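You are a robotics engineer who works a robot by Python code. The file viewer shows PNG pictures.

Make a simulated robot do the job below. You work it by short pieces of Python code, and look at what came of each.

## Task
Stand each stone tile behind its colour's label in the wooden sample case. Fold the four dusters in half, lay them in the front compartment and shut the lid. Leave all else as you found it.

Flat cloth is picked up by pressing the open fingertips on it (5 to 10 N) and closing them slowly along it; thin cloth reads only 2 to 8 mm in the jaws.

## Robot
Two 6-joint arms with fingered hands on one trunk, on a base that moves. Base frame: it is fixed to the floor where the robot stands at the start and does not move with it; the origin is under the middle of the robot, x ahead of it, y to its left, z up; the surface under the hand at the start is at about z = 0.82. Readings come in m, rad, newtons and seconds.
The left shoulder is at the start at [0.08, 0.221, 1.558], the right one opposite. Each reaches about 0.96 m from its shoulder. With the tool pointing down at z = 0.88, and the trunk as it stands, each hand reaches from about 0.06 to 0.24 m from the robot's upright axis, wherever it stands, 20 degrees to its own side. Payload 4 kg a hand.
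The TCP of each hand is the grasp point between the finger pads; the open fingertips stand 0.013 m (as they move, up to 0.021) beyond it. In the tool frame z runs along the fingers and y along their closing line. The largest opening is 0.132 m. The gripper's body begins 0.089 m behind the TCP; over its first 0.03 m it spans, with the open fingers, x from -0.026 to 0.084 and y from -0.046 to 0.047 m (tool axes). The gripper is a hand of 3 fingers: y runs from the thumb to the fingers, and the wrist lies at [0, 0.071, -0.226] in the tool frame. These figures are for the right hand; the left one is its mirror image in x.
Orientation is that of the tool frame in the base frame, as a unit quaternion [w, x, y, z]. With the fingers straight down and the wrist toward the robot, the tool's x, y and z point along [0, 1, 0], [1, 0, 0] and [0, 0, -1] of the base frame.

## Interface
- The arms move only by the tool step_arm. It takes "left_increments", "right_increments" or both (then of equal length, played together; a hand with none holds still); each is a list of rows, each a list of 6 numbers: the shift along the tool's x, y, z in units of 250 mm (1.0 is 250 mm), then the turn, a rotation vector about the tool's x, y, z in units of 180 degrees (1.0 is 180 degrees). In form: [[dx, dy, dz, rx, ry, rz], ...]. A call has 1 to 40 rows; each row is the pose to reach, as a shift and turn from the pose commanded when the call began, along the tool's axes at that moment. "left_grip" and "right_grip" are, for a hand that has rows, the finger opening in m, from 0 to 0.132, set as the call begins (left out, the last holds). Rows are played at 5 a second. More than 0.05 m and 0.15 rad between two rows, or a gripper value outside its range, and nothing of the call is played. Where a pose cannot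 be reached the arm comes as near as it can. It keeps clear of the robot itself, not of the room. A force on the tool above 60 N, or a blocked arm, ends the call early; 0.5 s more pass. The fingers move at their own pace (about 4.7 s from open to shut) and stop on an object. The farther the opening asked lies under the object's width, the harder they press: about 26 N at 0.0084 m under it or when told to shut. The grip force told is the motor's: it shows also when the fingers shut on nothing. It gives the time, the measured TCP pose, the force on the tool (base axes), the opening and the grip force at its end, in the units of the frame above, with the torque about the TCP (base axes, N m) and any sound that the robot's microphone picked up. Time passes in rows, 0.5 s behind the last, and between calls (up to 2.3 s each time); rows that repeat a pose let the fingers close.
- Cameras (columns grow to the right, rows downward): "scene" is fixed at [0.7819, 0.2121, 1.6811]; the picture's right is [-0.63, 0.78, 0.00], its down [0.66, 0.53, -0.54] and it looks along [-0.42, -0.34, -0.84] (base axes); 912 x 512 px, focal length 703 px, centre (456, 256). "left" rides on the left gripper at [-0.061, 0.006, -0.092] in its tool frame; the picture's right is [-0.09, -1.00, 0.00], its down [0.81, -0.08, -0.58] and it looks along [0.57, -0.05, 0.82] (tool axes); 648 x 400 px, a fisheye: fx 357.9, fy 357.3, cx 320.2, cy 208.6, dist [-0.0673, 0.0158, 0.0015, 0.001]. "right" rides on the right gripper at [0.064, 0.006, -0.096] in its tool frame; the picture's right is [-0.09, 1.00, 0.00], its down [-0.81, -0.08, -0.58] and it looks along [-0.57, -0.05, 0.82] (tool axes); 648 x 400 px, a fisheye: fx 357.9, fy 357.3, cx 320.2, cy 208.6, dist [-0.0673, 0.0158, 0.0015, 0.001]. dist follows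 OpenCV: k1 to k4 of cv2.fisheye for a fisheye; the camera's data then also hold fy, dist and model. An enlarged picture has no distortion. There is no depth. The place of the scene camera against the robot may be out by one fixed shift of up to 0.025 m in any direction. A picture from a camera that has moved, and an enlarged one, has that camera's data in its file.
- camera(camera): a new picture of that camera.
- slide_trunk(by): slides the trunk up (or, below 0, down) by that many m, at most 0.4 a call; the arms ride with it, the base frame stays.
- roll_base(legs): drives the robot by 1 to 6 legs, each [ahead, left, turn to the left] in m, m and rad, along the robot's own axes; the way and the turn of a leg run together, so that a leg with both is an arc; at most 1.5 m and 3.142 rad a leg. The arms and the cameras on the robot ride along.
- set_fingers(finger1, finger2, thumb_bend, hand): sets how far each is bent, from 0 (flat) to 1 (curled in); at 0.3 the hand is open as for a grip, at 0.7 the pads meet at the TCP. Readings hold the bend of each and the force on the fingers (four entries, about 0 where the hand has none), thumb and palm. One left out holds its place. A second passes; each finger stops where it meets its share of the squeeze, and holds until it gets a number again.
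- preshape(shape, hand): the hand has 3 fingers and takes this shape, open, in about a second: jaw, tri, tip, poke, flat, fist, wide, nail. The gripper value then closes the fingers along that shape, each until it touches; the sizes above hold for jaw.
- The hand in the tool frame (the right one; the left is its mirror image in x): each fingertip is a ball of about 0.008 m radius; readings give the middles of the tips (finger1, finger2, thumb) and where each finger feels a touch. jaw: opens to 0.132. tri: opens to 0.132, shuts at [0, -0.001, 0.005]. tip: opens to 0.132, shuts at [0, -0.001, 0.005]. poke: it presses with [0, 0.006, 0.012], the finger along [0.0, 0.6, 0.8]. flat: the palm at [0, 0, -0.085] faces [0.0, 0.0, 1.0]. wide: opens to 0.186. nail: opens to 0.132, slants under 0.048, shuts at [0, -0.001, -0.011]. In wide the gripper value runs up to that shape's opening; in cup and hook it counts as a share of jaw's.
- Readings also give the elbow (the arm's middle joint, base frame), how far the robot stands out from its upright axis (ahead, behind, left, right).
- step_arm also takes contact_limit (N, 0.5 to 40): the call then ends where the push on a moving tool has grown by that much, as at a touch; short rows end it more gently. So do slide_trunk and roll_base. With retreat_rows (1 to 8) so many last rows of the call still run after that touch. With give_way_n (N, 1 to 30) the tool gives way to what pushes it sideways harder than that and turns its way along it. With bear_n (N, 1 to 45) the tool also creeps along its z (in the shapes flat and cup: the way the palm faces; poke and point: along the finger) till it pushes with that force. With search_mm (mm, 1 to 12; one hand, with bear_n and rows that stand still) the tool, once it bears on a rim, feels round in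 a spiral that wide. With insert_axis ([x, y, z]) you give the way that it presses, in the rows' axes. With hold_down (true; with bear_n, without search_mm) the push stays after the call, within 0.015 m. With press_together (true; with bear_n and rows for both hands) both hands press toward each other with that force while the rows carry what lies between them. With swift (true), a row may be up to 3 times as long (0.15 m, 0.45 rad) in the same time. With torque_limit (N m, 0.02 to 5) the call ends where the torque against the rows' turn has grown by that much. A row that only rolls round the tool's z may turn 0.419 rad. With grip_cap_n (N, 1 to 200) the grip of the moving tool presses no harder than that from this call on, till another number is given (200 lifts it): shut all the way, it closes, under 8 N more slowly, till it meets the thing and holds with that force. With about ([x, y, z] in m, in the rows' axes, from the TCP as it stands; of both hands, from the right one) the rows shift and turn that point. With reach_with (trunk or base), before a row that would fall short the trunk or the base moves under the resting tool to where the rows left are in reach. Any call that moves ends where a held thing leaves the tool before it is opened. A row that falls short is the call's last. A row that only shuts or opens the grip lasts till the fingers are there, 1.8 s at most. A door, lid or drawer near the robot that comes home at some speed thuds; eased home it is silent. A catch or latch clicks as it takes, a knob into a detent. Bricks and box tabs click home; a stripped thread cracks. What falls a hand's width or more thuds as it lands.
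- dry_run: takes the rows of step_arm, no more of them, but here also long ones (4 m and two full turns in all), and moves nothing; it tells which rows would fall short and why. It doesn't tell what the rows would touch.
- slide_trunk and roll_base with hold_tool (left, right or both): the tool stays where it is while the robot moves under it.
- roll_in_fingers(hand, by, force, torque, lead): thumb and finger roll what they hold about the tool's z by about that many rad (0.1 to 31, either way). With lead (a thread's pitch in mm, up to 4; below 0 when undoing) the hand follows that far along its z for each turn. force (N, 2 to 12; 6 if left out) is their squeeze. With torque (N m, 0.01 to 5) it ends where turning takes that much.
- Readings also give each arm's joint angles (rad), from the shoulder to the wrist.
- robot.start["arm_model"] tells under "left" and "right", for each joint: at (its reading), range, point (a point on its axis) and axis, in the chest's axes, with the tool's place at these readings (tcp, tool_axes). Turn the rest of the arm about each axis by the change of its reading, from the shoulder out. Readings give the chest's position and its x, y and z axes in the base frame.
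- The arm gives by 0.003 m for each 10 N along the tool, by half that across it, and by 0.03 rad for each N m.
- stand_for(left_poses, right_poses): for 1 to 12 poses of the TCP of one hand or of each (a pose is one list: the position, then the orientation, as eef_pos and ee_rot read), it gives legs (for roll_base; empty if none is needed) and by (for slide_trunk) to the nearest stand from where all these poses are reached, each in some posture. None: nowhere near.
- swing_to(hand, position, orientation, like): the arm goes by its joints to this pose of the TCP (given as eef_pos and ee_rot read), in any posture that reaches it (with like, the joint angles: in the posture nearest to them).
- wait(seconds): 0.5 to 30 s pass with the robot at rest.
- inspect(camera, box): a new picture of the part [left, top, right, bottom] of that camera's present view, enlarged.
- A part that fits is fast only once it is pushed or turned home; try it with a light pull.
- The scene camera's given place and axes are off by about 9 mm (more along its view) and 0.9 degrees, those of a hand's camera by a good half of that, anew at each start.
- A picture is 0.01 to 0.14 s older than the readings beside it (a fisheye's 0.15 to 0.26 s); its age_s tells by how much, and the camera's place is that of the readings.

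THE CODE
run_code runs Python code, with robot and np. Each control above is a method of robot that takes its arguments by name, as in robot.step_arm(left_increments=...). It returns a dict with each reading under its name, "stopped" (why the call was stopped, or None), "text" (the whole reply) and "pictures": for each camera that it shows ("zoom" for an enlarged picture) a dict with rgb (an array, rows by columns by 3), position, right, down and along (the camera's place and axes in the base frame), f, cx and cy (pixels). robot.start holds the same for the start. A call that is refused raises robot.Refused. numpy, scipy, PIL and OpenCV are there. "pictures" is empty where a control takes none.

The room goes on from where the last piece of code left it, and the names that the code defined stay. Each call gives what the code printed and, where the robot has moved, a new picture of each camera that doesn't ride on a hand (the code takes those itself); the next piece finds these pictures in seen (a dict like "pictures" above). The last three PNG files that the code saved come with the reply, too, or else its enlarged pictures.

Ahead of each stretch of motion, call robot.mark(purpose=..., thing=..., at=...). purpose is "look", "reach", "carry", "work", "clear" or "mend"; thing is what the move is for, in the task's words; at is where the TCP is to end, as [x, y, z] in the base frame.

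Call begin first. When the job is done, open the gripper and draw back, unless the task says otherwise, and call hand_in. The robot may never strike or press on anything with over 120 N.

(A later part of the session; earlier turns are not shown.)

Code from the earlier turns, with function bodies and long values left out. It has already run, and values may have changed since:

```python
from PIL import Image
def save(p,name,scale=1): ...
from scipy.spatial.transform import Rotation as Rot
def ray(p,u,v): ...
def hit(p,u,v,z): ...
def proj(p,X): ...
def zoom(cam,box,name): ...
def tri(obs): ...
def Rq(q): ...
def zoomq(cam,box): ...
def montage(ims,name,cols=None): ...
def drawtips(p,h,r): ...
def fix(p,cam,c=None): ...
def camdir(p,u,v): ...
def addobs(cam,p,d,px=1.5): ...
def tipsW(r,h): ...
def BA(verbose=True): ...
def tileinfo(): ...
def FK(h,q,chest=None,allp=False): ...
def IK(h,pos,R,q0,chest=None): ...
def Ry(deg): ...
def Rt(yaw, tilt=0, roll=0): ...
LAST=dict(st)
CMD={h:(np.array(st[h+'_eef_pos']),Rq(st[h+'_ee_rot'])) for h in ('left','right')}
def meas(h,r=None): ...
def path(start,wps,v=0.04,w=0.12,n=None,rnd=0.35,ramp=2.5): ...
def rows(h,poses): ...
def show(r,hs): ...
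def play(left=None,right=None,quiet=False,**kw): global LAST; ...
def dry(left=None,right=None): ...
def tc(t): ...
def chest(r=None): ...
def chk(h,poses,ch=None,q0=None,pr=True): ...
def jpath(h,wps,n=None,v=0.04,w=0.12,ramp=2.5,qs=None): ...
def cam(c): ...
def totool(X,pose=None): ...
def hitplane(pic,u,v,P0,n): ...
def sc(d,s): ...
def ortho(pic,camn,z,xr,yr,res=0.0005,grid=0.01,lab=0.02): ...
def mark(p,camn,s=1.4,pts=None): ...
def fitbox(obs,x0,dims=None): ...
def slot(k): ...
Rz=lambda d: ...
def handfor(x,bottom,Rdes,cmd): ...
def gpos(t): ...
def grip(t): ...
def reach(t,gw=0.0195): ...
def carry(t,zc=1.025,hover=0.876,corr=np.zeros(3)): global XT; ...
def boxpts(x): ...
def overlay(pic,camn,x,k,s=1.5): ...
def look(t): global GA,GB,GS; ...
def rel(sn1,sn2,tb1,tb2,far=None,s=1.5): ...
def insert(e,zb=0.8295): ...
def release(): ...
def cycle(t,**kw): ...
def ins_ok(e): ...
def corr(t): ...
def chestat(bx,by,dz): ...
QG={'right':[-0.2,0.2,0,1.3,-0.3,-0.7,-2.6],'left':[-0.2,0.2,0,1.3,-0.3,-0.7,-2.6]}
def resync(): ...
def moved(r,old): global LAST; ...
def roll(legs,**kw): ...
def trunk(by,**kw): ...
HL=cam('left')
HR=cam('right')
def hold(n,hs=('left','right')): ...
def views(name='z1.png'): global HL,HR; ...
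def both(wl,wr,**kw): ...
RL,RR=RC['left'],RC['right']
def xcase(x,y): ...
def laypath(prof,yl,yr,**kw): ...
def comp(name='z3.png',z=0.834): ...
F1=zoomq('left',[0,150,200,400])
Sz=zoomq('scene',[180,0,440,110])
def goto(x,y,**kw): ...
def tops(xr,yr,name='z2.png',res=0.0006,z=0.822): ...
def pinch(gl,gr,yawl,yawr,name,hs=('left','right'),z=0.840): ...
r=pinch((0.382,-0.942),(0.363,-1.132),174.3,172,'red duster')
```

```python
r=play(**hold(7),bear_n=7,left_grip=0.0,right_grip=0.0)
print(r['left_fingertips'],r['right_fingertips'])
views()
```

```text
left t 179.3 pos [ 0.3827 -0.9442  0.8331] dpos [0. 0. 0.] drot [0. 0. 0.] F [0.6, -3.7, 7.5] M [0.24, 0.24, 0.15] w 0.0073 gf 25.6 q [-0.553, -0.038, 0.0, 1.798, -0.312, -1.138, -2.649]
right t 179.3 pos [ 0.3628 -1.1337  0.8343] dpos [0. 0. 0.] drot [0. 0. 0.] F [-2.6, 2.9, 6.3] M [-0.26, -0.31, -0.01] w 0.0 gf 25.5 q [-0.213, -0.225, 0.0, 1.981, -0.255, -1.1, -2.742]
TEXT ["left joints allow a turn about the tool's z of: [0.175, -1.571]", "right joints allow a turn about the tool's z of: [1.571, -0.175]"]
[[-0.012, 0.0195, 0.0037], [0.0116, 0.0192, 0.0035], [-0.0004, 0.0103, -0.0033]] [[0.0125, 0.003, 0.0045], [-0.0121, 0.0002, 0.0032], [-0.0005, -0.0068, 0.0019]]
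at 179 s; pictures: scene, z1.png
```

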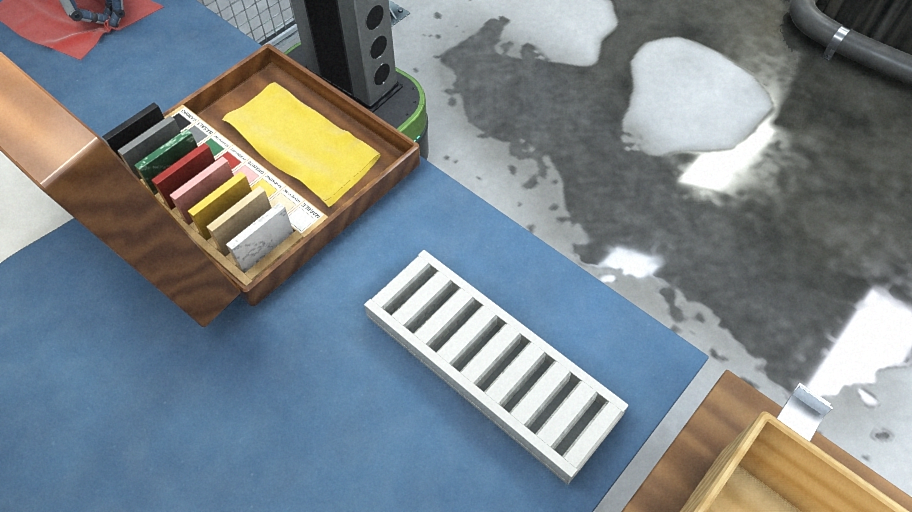

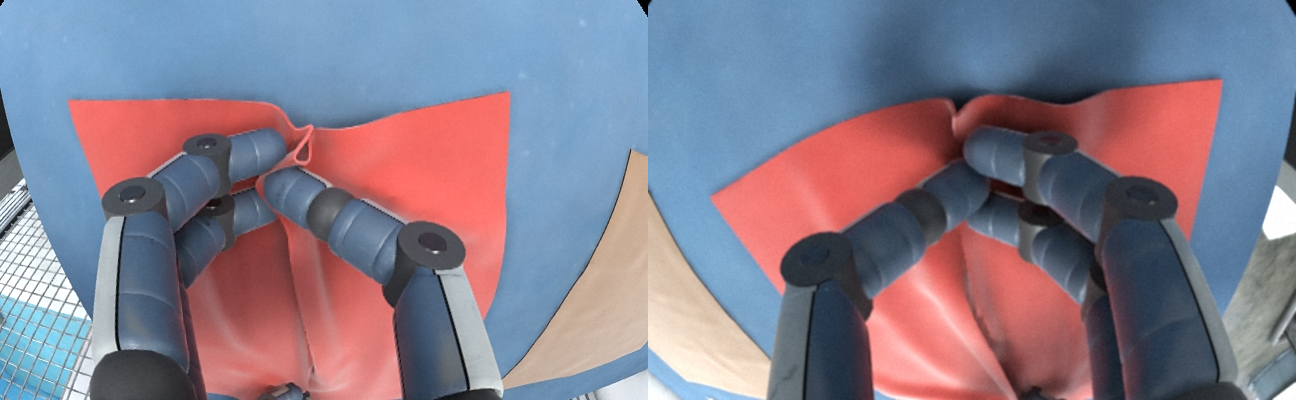

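```python
K2=zoomq('right',[250,80,410,260]);K3=zoomq('right',[200,200,460,400]);montage([K2,K3],'z1.png')
K1=zoomq('left',[190,280,400,400]);K0=zoomq('left',[230,90,370,230]);montage([K1,K0],'z2.png')
tops((0.22,0.54),(-1.2,-0.88),'z3.png',res=0.0005)
```

```text
at 179 s; pictures: z1.png, z2.png, z3.png
```

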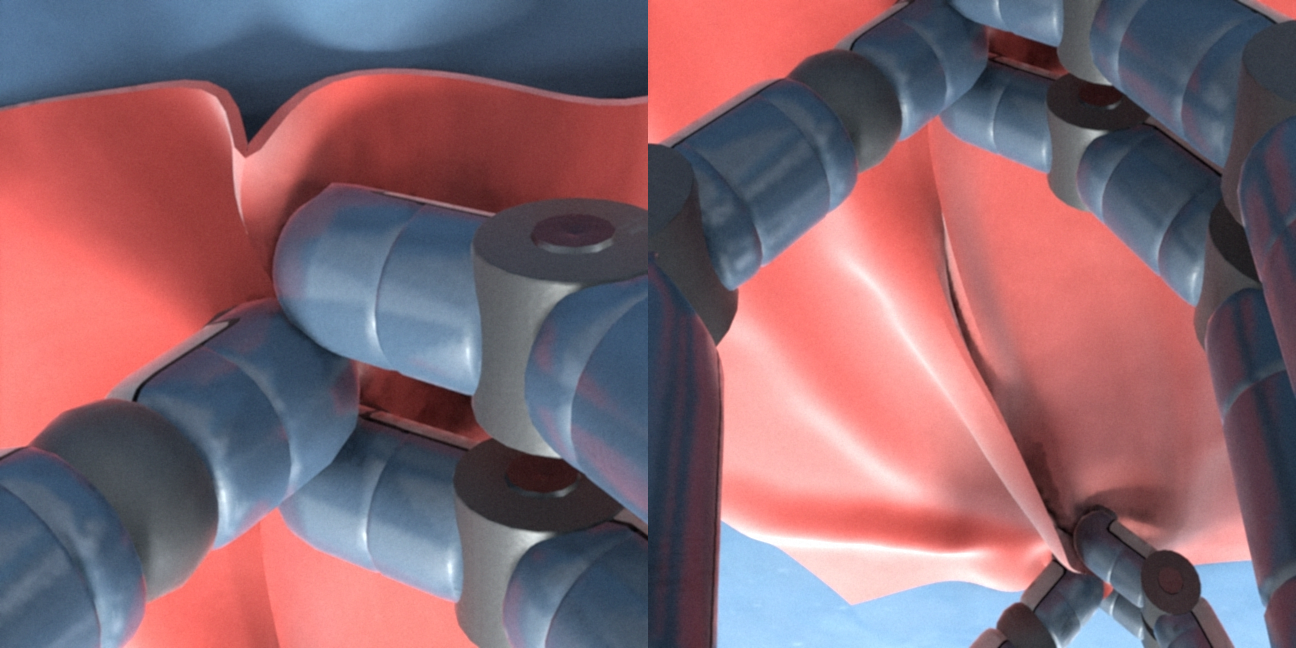

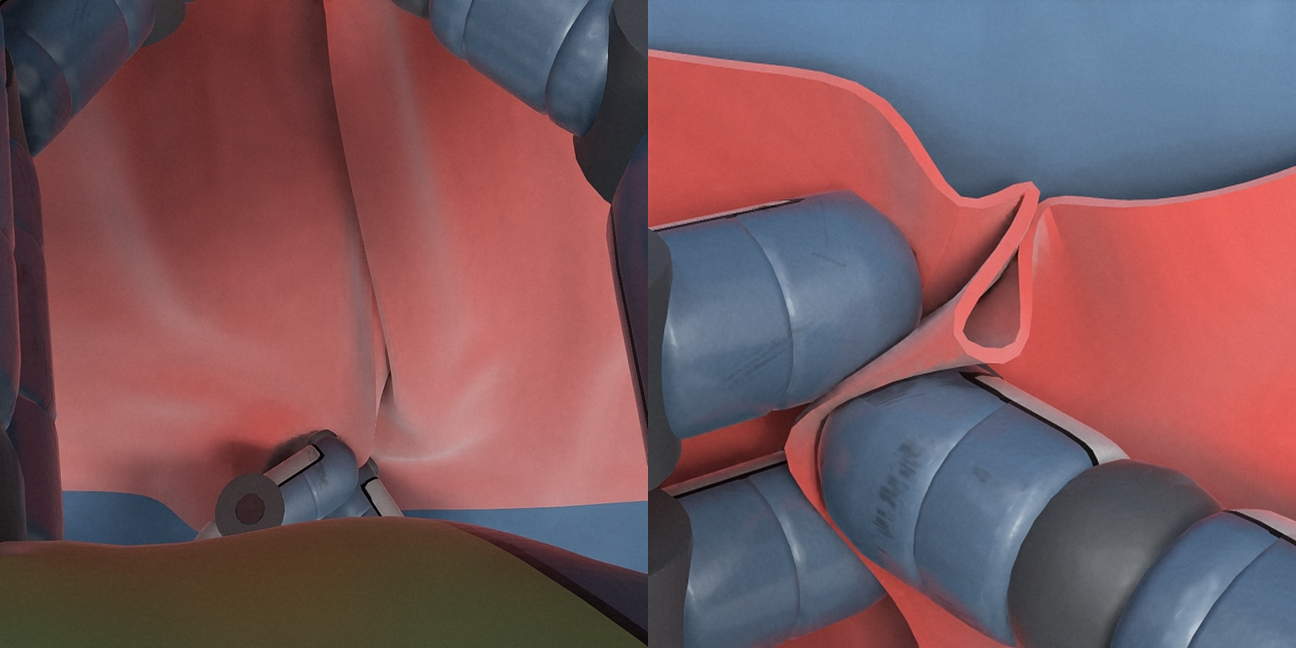

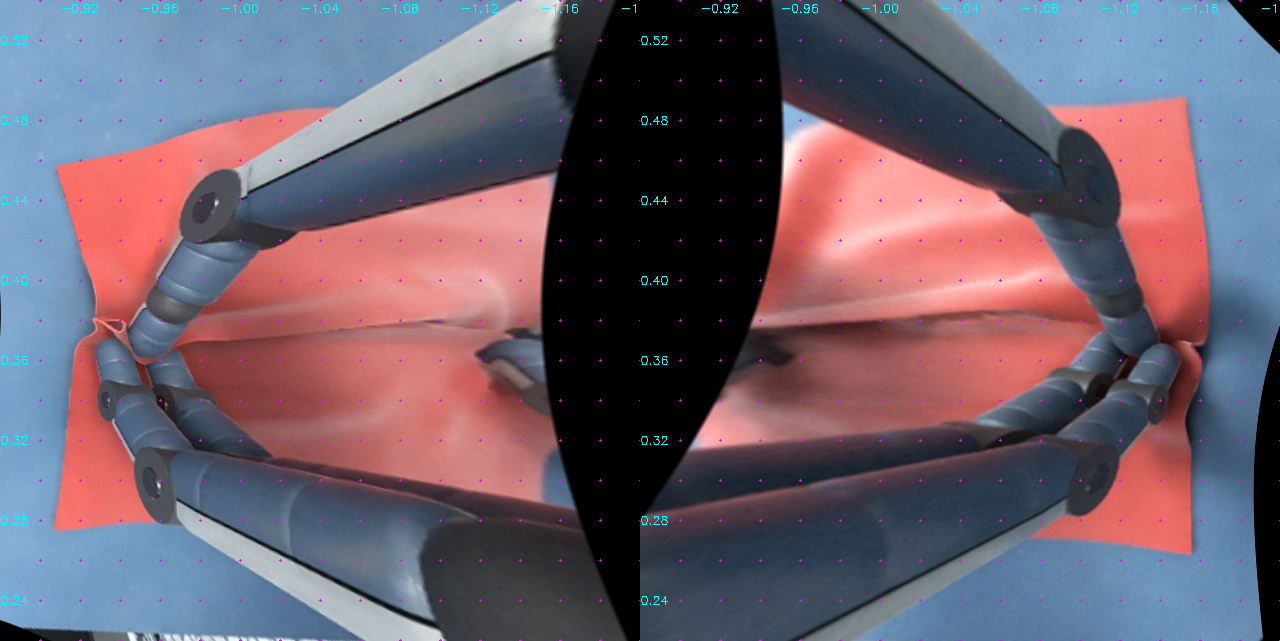

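```python
def Rp(yaw,td=0.9): return Rot.from_euler('y',td,degrees=True).as_matrix()@Ry(yaw)
p,R=CMD['right'];g=np.array([0.375,-1.134,0.840]);Rn=Rp(172)
robot.mark(purpose='mend',thing='red duster',at=[0.375,-1.134,0.834])
pp=[(p+[0,0,0.006],R),(p+[0.001,0,0.014],R),(p+[0.003,0,0.019],Rn),(p+[0.005,0,0.021],Rn),(p+[0.007,0,0.022],Rn),(p+[0.009,0,0.022],Rn),(g+[0,0,0.014],Rn),(g+[0,0,0.011],Rn),(g+[0,0,0.007],Rn),(g+[0,0,0.003],Rn),(g,Rn)]
r=play(right=pp,right_grip=0.052)
F0,M0=np.array(r['right_force']),np.array(r['right_moment'])
r=play(**hold(4,('right',)),bear_n=8)
print('dF',np.array(r['right_force'])-F0,'dM',np.array(r['right_moment'])-M0,r['right_fingertips'])
views();tops((0.22,0.54),(-1.2,-0.88),'z3.png',res=0.0005)
```

```text
right t 182.2 pos [ 0.3748 -1.1343  0.8365] dpos [-0.2 -0.3 -3.5] drot [-0.1  0.2 -0. ] F [-1.5, 0.1, -0.2] M [-0.03, -0.27, 0.05] w 0.0524 gf 0.1 q [-0.202, -0.182, 0.0, 1.953, -0.243, -1.134, -2.765]
TEXT ["right joints allow a turn about the tool's z of: [1.571, -0.175]"]
right t 183.5 pos [ 0.3757 -1.1342  0.8347] dpos [0. 0. 0.] drot [0. 0. 0.] F [-3.1, 0.0, 9.2] M [-0.13, -0.55, -0.01] w 0.0524 gf 0.0 q [-0.204, -0.183, 0.0, 1.946, -0.248, -1.121, -2.758]
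TEXT ["right joints allow a turn about the tool's z of: [1.571, -0.175]"]
dF [-1.6 -0.1  9.4] dM [-0.1  -0.28 -0.06] [[0.0117, 0.0332, 0.005], [-0.0124, 0.0333, 0.0051], [0.0002, -0.0358, 0.0035]]
at 184 s; pictures: scene, z1.png, z3.png
```

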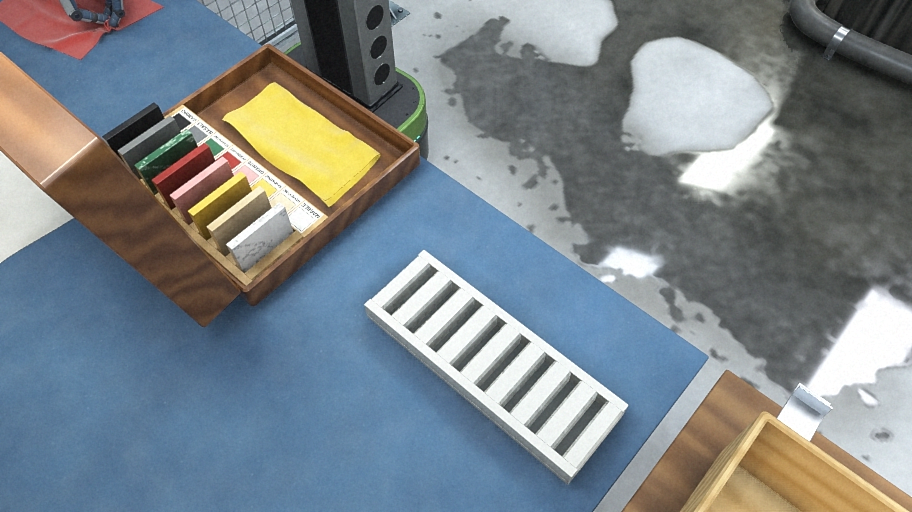

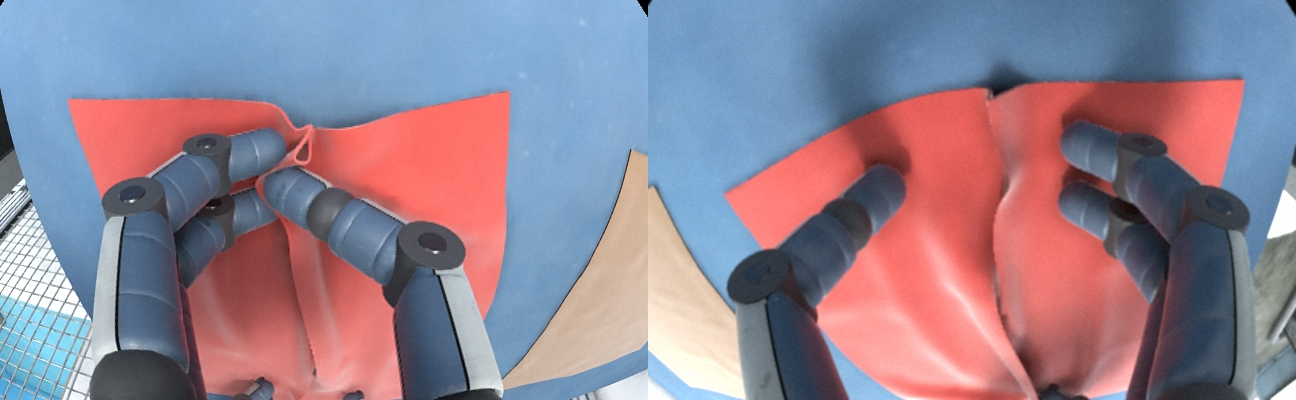

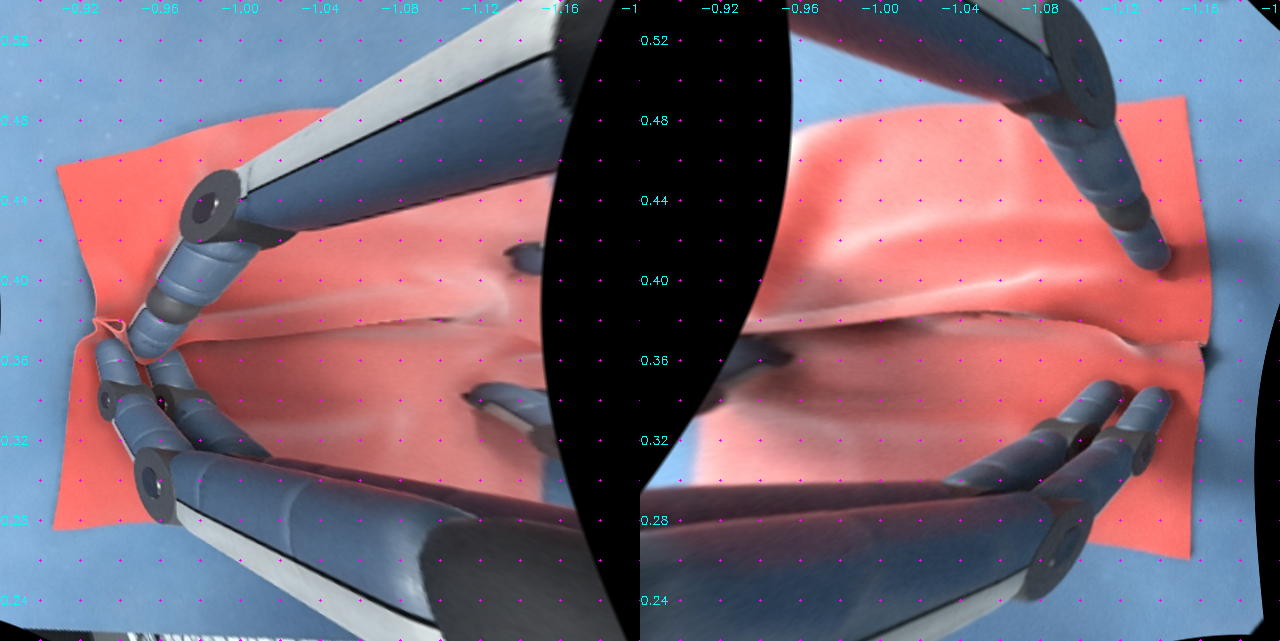

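```python
p,R=CMD['right'];Rn=Rot.from_euler('y',-0.5,degrees=True).as_matrix()@R
r=play(right=[(p,Rn)]*9,bear_n=8,right_grip=0.0)
print(r['right_fingertips'])
views();tops((0.22,0.54),(-1.2,-0.88),'z3.png',res=0.0005)
save(zoomq('right',[250,80,410,260]),'z2.png')
```

```text
right t 186.0 pos [ 0.3753 -1.1342  0.8325] dpos [0. 0. 0.] drot [0. 0. 0.] F [-1.9, 0.7, -0.8] M [-0.12, -0.39, 0.02] w 0.0329 gf 25.7 q [-0.201, -0.187, 0.0, 1.944, -0.241, -1.114, -2.759]
TEXT ["right joints allow a turn about the tool's z of: [1.571, -0.175]"]
[[0.0123, 0.0116, 0.0024], [-0.0118, 0.0157, 0.0018], [0.0004, -0.0221, 0.001]]
at 186 s; pictures: scene, z1.png, z3.png, z2.png
```

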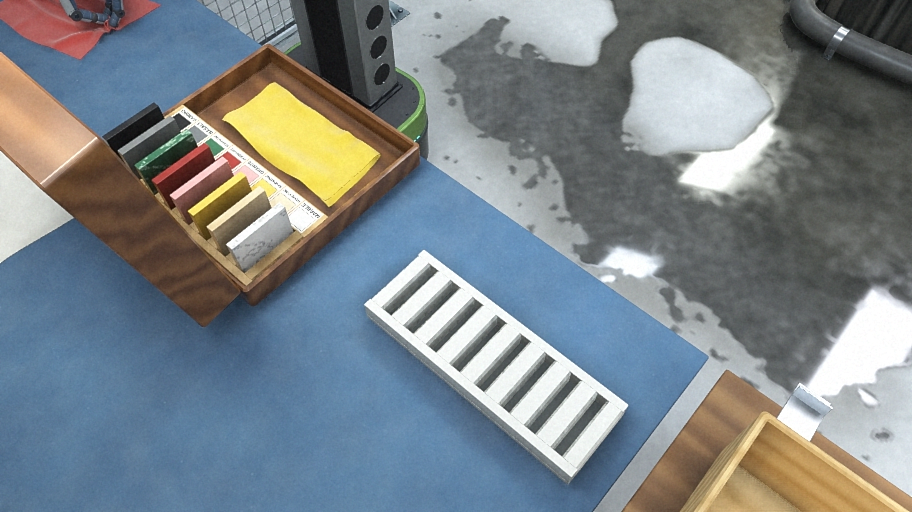

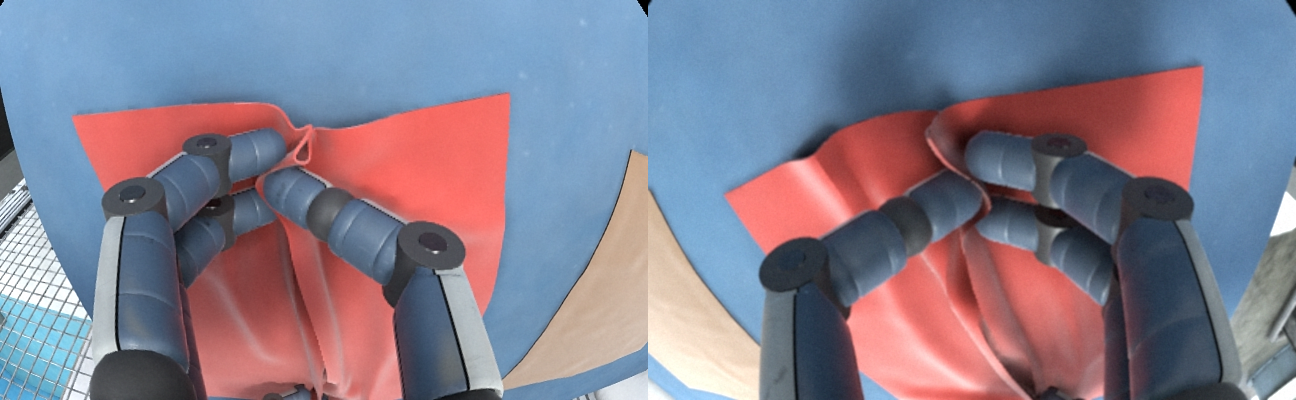

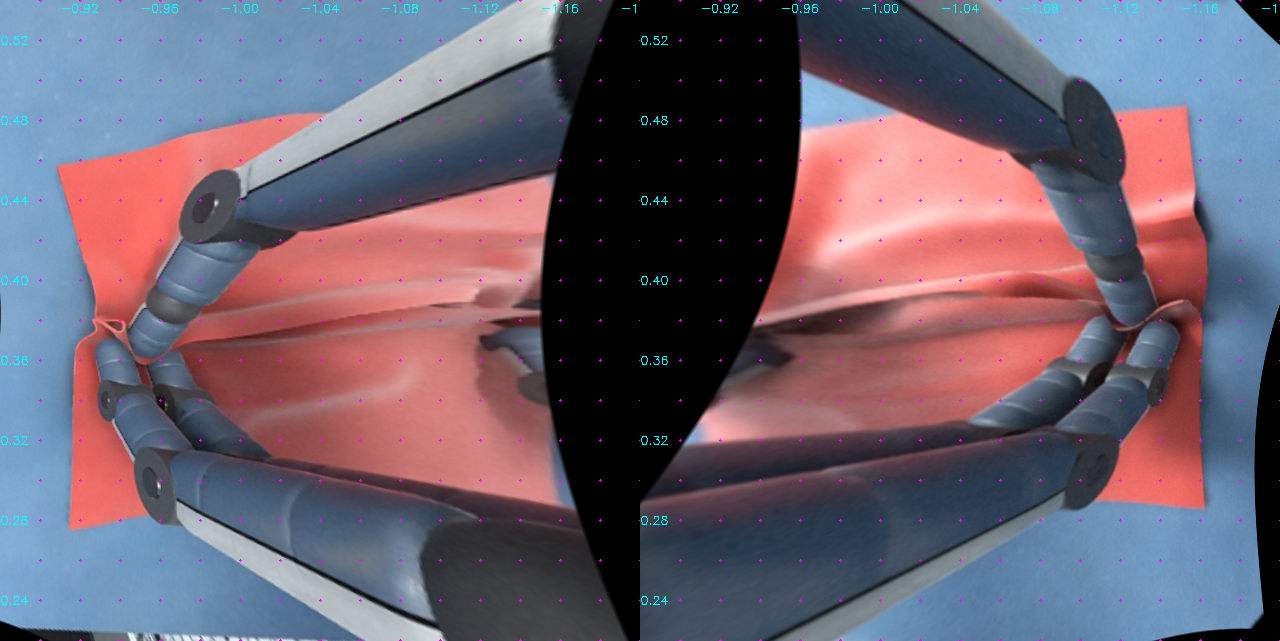

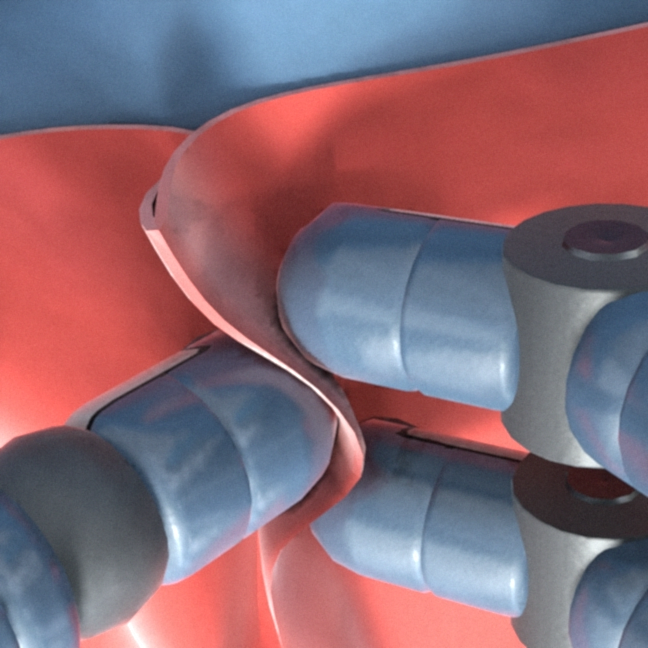

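```python
def lift(name,sp,yawr=174,dxl=0.0,dxr=0.0,zc=1.015,v=0.02):
    by=LAST['robot x, y, heading'][1];bx=LAST['robot x, y, heading'][0];l0=CMD['left'];r0=CMD['right']
    xl=xcase(0.425,-0.465+sp/2)+dxl+(bx+0.077);xr=xcase(0.425,-0.465-sp/2)+dxr+(bx+0.077)
    el=np.array([xl,by+sp/2-0.01,zc]);er=np.array([xr,by-sp/2-0.01,zc])
    wl=[(l0[0]+[0,0,0.025],l0[1]),(l0[0]+[0,0,0.11]+0.15*(el-l0[0])*[1,1,0],l0[1]),(el,RL)]
    wr=[(r0[0]+[0,0,0.025],r0[1]),(r0[0]+[0,0,0.11]+0.15*(er-r0[0])*[1,1,0],r0[1]),(er,Ry(yawr))]
    pl,pr=both(wl,wr,v=v)
    d=dry(pl,pr);assert 'every row is in reach' in d['text']
    robot.mark(purpose='work',thing=name,at=[float(x) for x in er])
    r=play(pl,pr);print(r['left_fingertips'],r['right_fingertips']);return r
r=lift('red duster',0.189,dxl=0.005,dxr=-0.008)
views()
K1=zoomq('left',[230,10,420,200]);K2=zoomq('right',[240,10,430,200]);montage([K1,K2],'z2.png')
```

```text
every row is in reach
left fingertips at the last pose, as now bent (base frame): [[0.412, -0.877, 1.008], [0.415, -0.901, 1.008], [0.423, -0.889, 1.015]]
right fingertips at the last pose, as now bent (base frame): [[0.409, -1.088, 1.012], [0.41, -1.064, 1.013], [0.422, -1.077, 1.015]]
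left t 189.6 pos [ 0.4327 -0.8879  1.0115] dpos [ 0.  -0.2 -3.5] drot [ 0.1  0.1 -0.4] F [1.9, -2.3, -0.3] M [0.18, 0.09, 0.14] w 0.007 gf 26.1 q [-0.391, 0.175, 0.0, 2.1, -0.284, -1.625, -2.805]
right t 189.6 pos [ 0.4126 -1.0761  1.0128] dpos [-0.1  0.6 -2.2] drot [-0.2  0.4  0.3] F [-1.3, 0.1, -1.9] M [-0.02, -0.29, 0.04] w 0.0097 gf 26.3 q [-0.337, 0.11, 0.0, 2.19, -0.279, -1.653, -2.819]
TEXT ["left joints allow a turn about the tool's z of: [0.175, -0.873]", "right joints allow a turn about the tool's z of: [0.873, -0.175]"]
[[-0.012, 0.0195, 0.0037], [0.0116, 0.0192, 0.0035], [-0.0001, 0.0105, -0.0016]] [[0.0126, 0.0014, 0.0029], [-0.0123, 0.0025, 0.0007], [0.0001, -0.0096, 0.0005]]
at 190 s; pictures: scene, z1.png, z2.png
```

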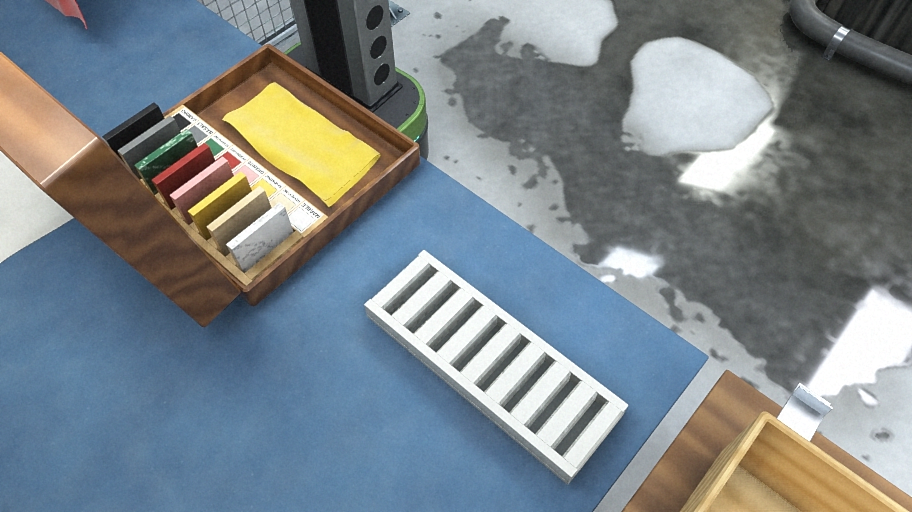

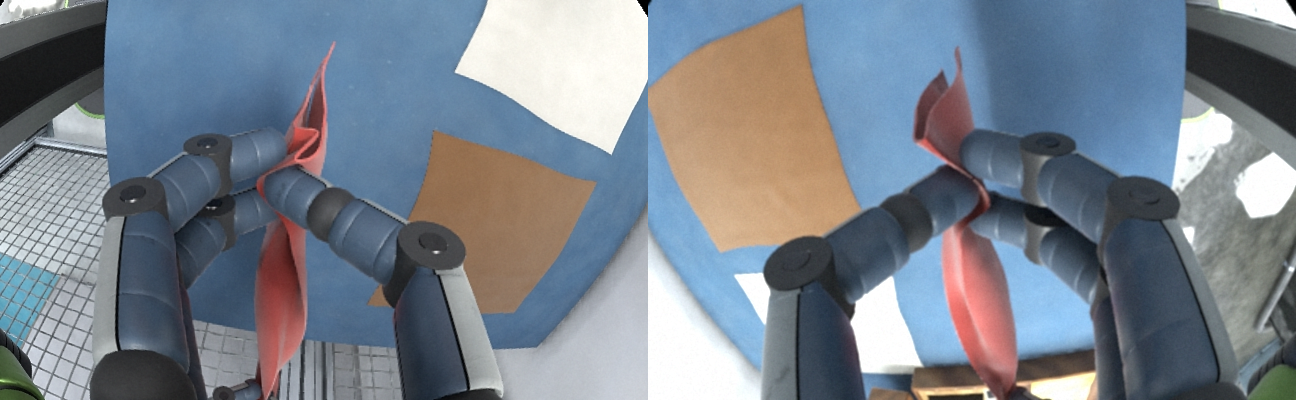

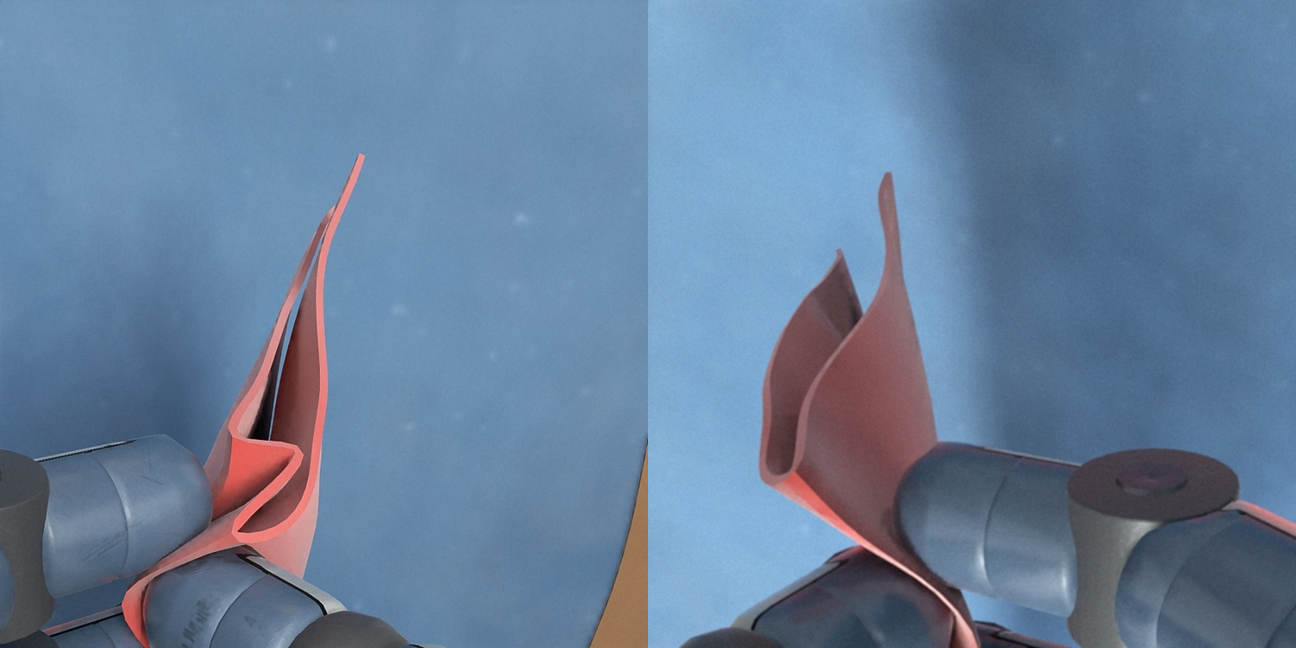

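```python
HLf=fix(HL,'left');HRf=fix(HR,'right')
for n,(u,v) in dict(tNL=(434,131),tFL=(596,183),tFR=(514,313),tNR=(368,305),wNR=(455,72),wFR=(611,154)).items(): print('L',n,hit(HLf,u,v,0.822).round(3))
for n,(u,v) in dict(tNR=(802,5),tFL=(721,252),wFR=(734,274)).items(): print('R',n,hit(HRf,u-648,v,0.822).round(3))
tops((0.5,0.88),(-1.22,-0.6),'z3.png',res=0.0009)
robot.mark(purpose='carry',thing='red duster',at=[0.326,-0.56,0.862])
r=goto(-0.077,-0.455);assert not r['stopped']
views()
Sz=zoomq('scene',[130,0,370,220]);save(Sz,'z2.png')
```

```text
L tNL [ 0.549 -0.924  0.822]
L tFL [ 0.801 -0.932  0.822]
L tFR [ 0.795 -1.178  0.822]
L tNR [ 0.545 -1.17   0.822]
L wNR [ 0.552 -0.863  0.822]
L wFR [ 0.804 -0.887  0.822]
R tNR [ 0.543 -1.17   0.822]
R tFL [ 0.797 -0.93   0.822]
R wFR [ 0.801 -0.887  0.822]
left t 193.4 pos [ 0.4354 -0.3731  1.0115] dpos [0. 0. 0.] drot [0. 0. 0.] F [1.5, -2.1, -0.6] M [0.14, 0.06, 0.13] w 0.007 gf 26.2 q [-0.391, 0.175, 0.0, 2.1, -0.284, -1.625, -2.805]
right t 193.4 pos [ 0.4147 -0.5609  1.0127] dpos [0. 0. 0.] drot [0. 0. 0.] F [-1.9, 0.8, -0.5] M [-0.14, -0.37, 0.02] w 0.0097 gf 25.9 q [-0.339, 0.108, 0.0, 2.192, -0.283, -1.649, -2.819]
base [-0.0765, -0.4508, 0.006] chest [-0.0729, -0.453, 1.4085]
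at 194 s; pictures: scene, z3.png, z1.png, z2.png
```

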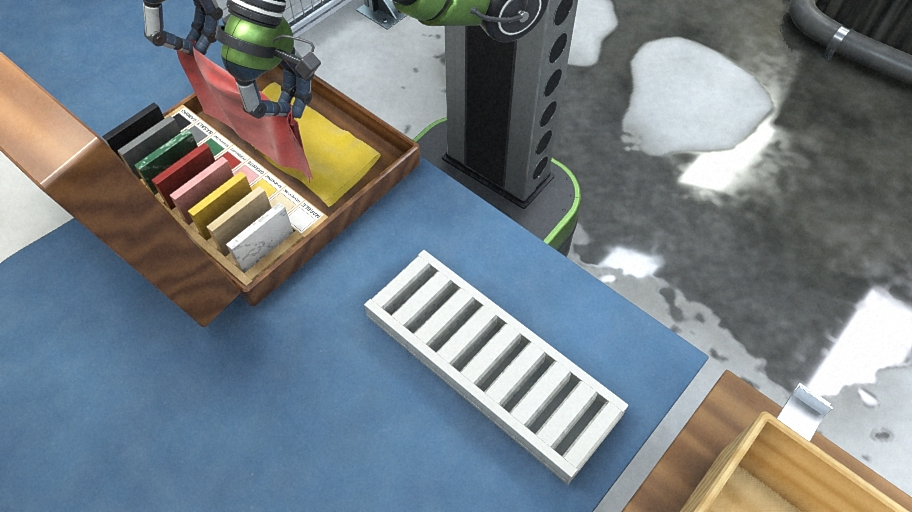

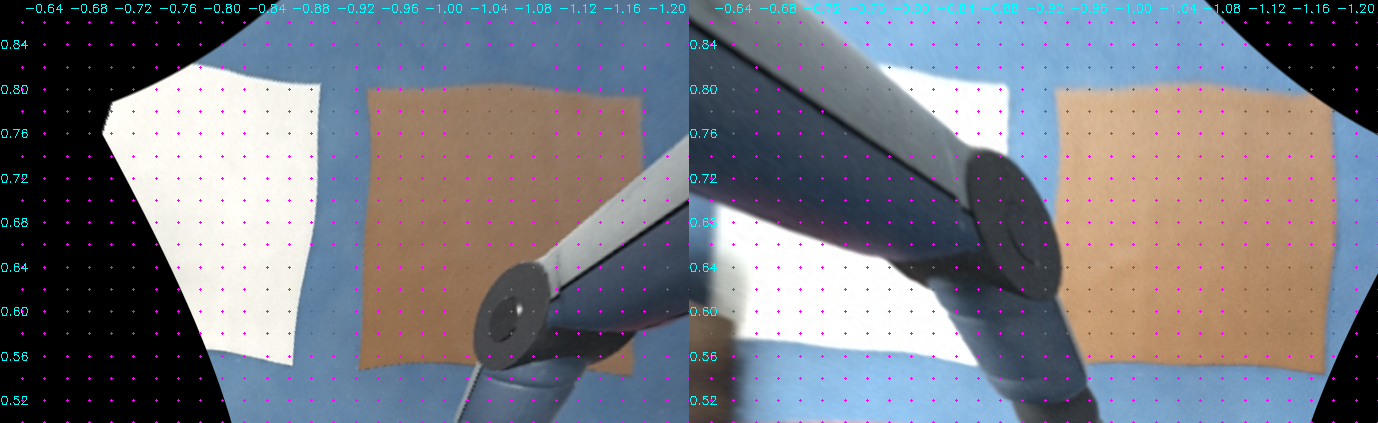

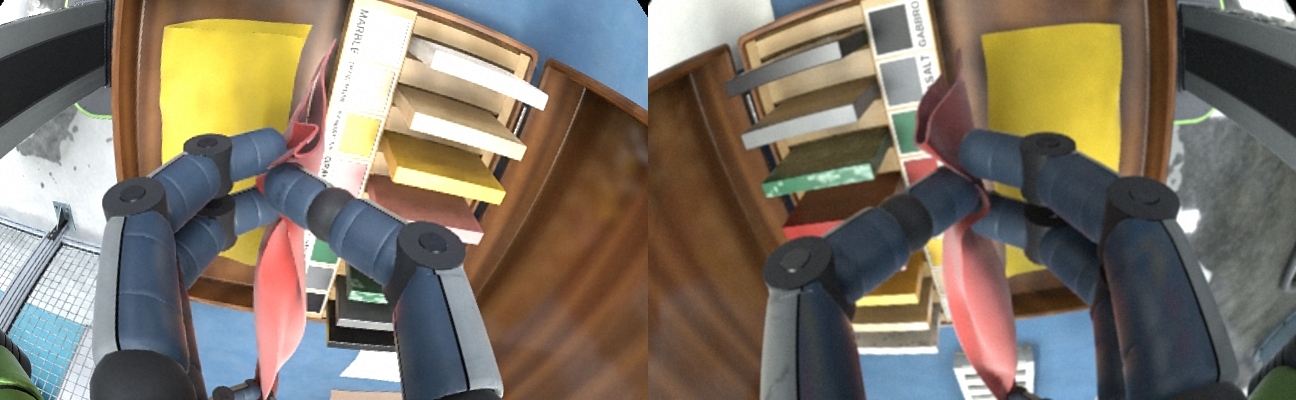

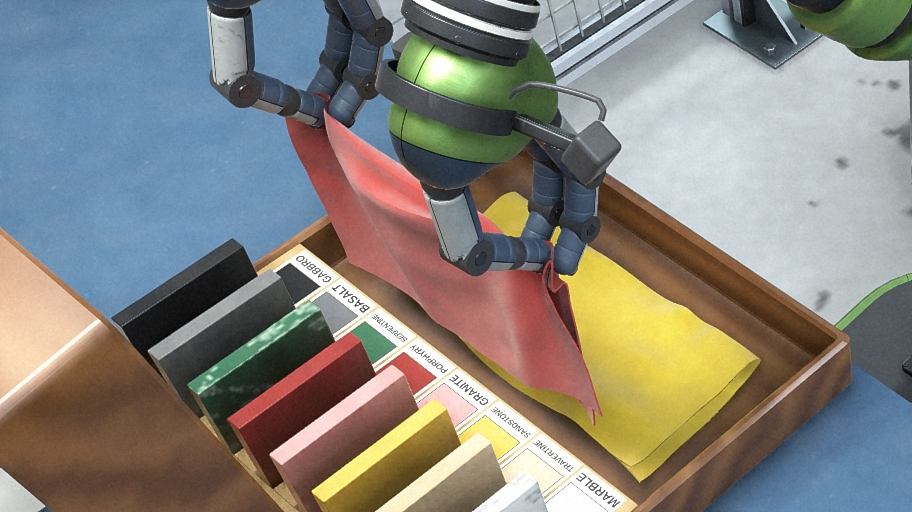

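```python
def laypath(prof,yl,yr,dxl=0,dxr=0,**kw):
    wl=[(np.array([xcase(x,yl)+dxl,yl,z]),CMD['left'][1]) for x,z in prof];wr=[(np.array([xcase(x,yr)+dxr,yr,z]),CMD['right'][1]) for x,z in prof]
    return both(wl,wr,**kw)
def lay(dz,yl,yr,dxl,dxr):
    prof=[(0.426,0.972+dz),(0.415,0.950+dz),(0.384,0.919+dz),(0.349,0.885+dz),(0.326,0.858+dz)]
    pl,pr=laypath(prof,yl,yr,dxl,dxr,v=0.015)
    d=dry(pl,pr);assert 'every row is in reach' in d['text']
    r=play(pl,pr);views();save(zoomq('scene',[180,40,430,240]),'z2.png');comp(z=0.834+dz);return r
r=lay(0.004,-0.371,-0.559,0.005,-0.005)
```

```text
every row is in reach
left fingertips at the last pose, as now bent (base frame): [[0.314, -0.359, 0.858], [0.316, -0.383, 0.858], [0.325, -0.371, 0.864]]
right fingertips at the last pose, as now bent (base frame): [[0.315, -0.57, 0.859], [0.317, -0.546, 0.861], [0.327, -0.559, 0.862]]
left t 197.4 pos [ 0.3345 -0.3696  0.8622] dpos [0.1 1.4 0.2] drot [0. 0. 0.] F [2.2, -1.8, -0.4] M [0.14, 0.14, 0.13] w 0.007 gf 26.4 q [-0.511, -0.213, 0.0, 2.053, -0.375, -1.25, -2.562]
right t 197.4 pos [ 0.3177 -0.558   0.8621] dpos [0.1 1.  0.1] drot [-0.2  0.   0. ] F [-1.5, 0.7, -1.2] M [-0.11, -0.32, 0.03] w 0.0097 gf 25.6 q [-0.463, -0.286, 0.0, 2.114, -0.377, -1.237, -2.562]
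TEXT ["left joints allow a turn about the tool's z of: [0.349, -1.222]", "right joints allow a turn about the tool's z of: [1.222, -0.349]"]
at 197 s; pictures: scene, z1.png, z2.png, z3.png
```

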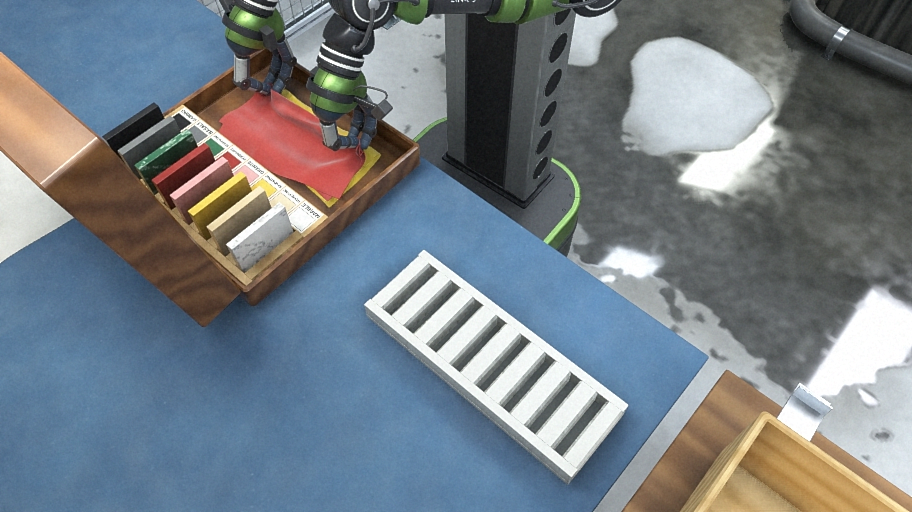

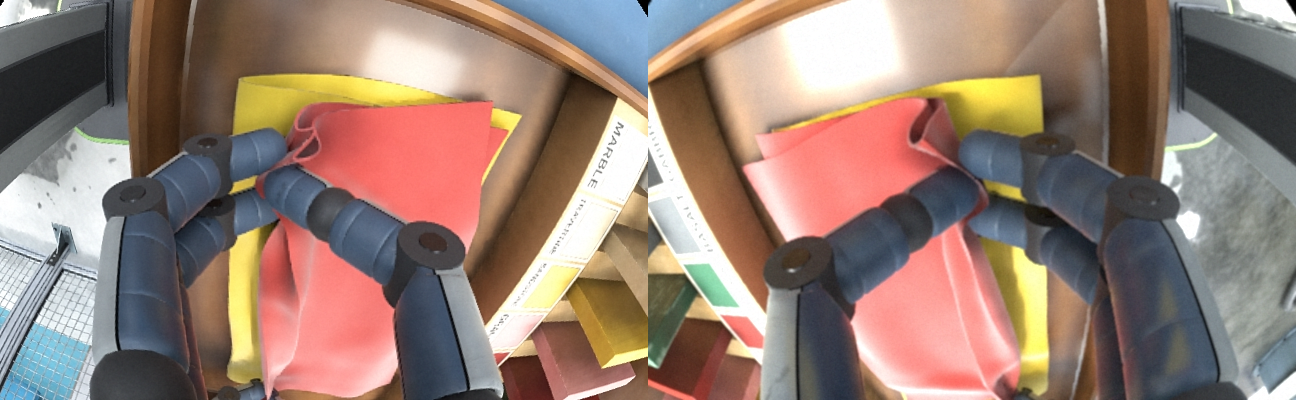

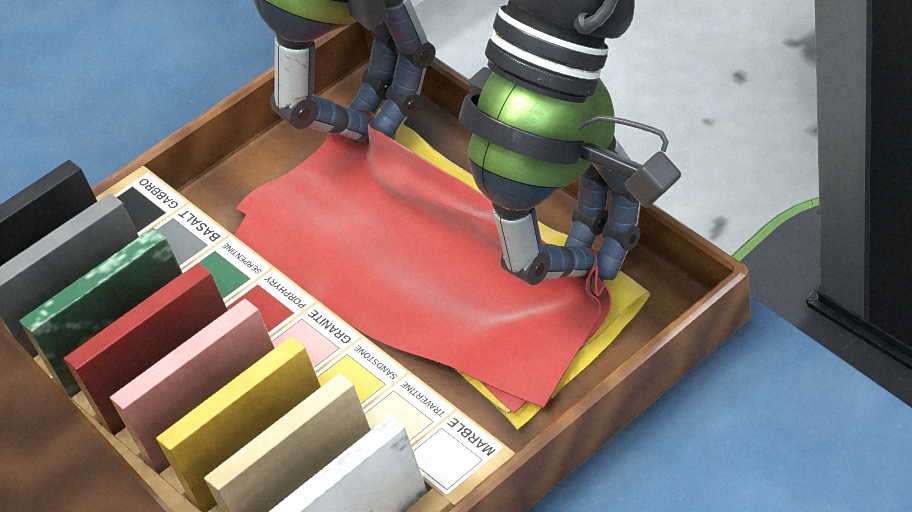

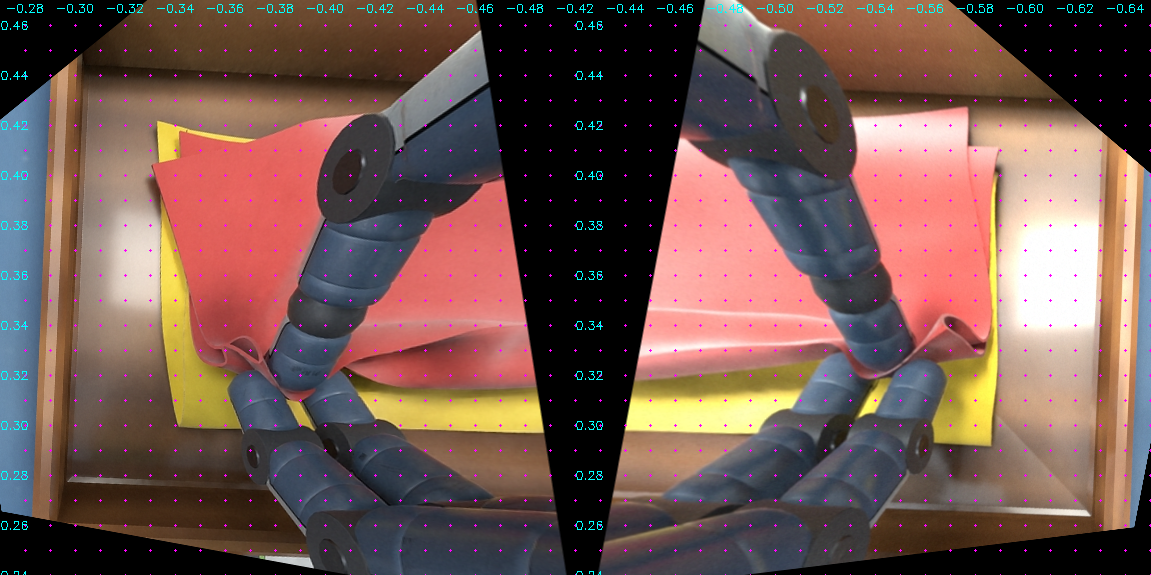

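```python
def letgo(name,dx=0.0):
    l0=CMD['left'];r0=CMD['right']
    robot.mark(purpose='clear',thing=name,at=[float(r0[0][0]+0.04),float(r0[0][1]),0.94])
    o=[np.array(v) for v in ([0.0+dx,0,0.001],[0.0+dx,0,0.003],[0.001+dx,0,0.006],[0.002+dx,0,0.009],[0.002+dx,0,0.013],[0.003,0,0.02],[0.004,0,0.033],[0.010,0,0.05],[0.022,0,0.066],[0.034,0,0.076],[0.04,0,0.08])]
    r=play([(l0[0]+d,l0[1]) for d in o],[(r0[0]+d,r0[1]) for d in o],left_grip=0.05,right_grip=0.05)
    views();Sz=zoomq('scene',[180,40,430,240]);save(Sz,'z2.png')
    Image.fromarray(np.hstack([ortho(HL,'left',0.84,(0.24,0.47),(-0.65,-0.27),res=0.0006,grid=0.02,lab=0.04),ortho(HR,'right',0.84,(0.24,0.47),(-0.65,-0.27),res=0.0006,grid=0.02,lab=0.04)])).save('z3.png')
letgo('red duster',-0.002)
```

```text
left t 200.1 pos [ 0.3738 -0.3699  0.942 ] dpos [-0.6  1.1  0. ] drot [-0.1  0.1  0. ] F [1.8, -2.4, -0.5] M [0.19, 0.1, 0.14] w 0.0502 gf 0.1 q [-0.456, -0.058, 0.0, 2.147, -0.325, -1.466, -2.7]
right t 200.1 pos [ 0.3574 -0.5574  0.9421] dpos [-0.2  1.6  0.1] drot [0. 0. 0.] F [-1.4, 0.6, -1.2] M [-0.12, -0.3, 0.01] w 0.0502 gf 0.0 q [-0.407, -0.126, 0.0, 2.217, -0.323, -1.466, -2.704]
TEXT ["left joints allow a turn about the tool's z of: [0.175, -1.047]", "right joints allow a turn about the tool's z of: [1.047, -0.175]"]
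at 200 s; pictures: scene, z1.png, z2.png, z3.png
```

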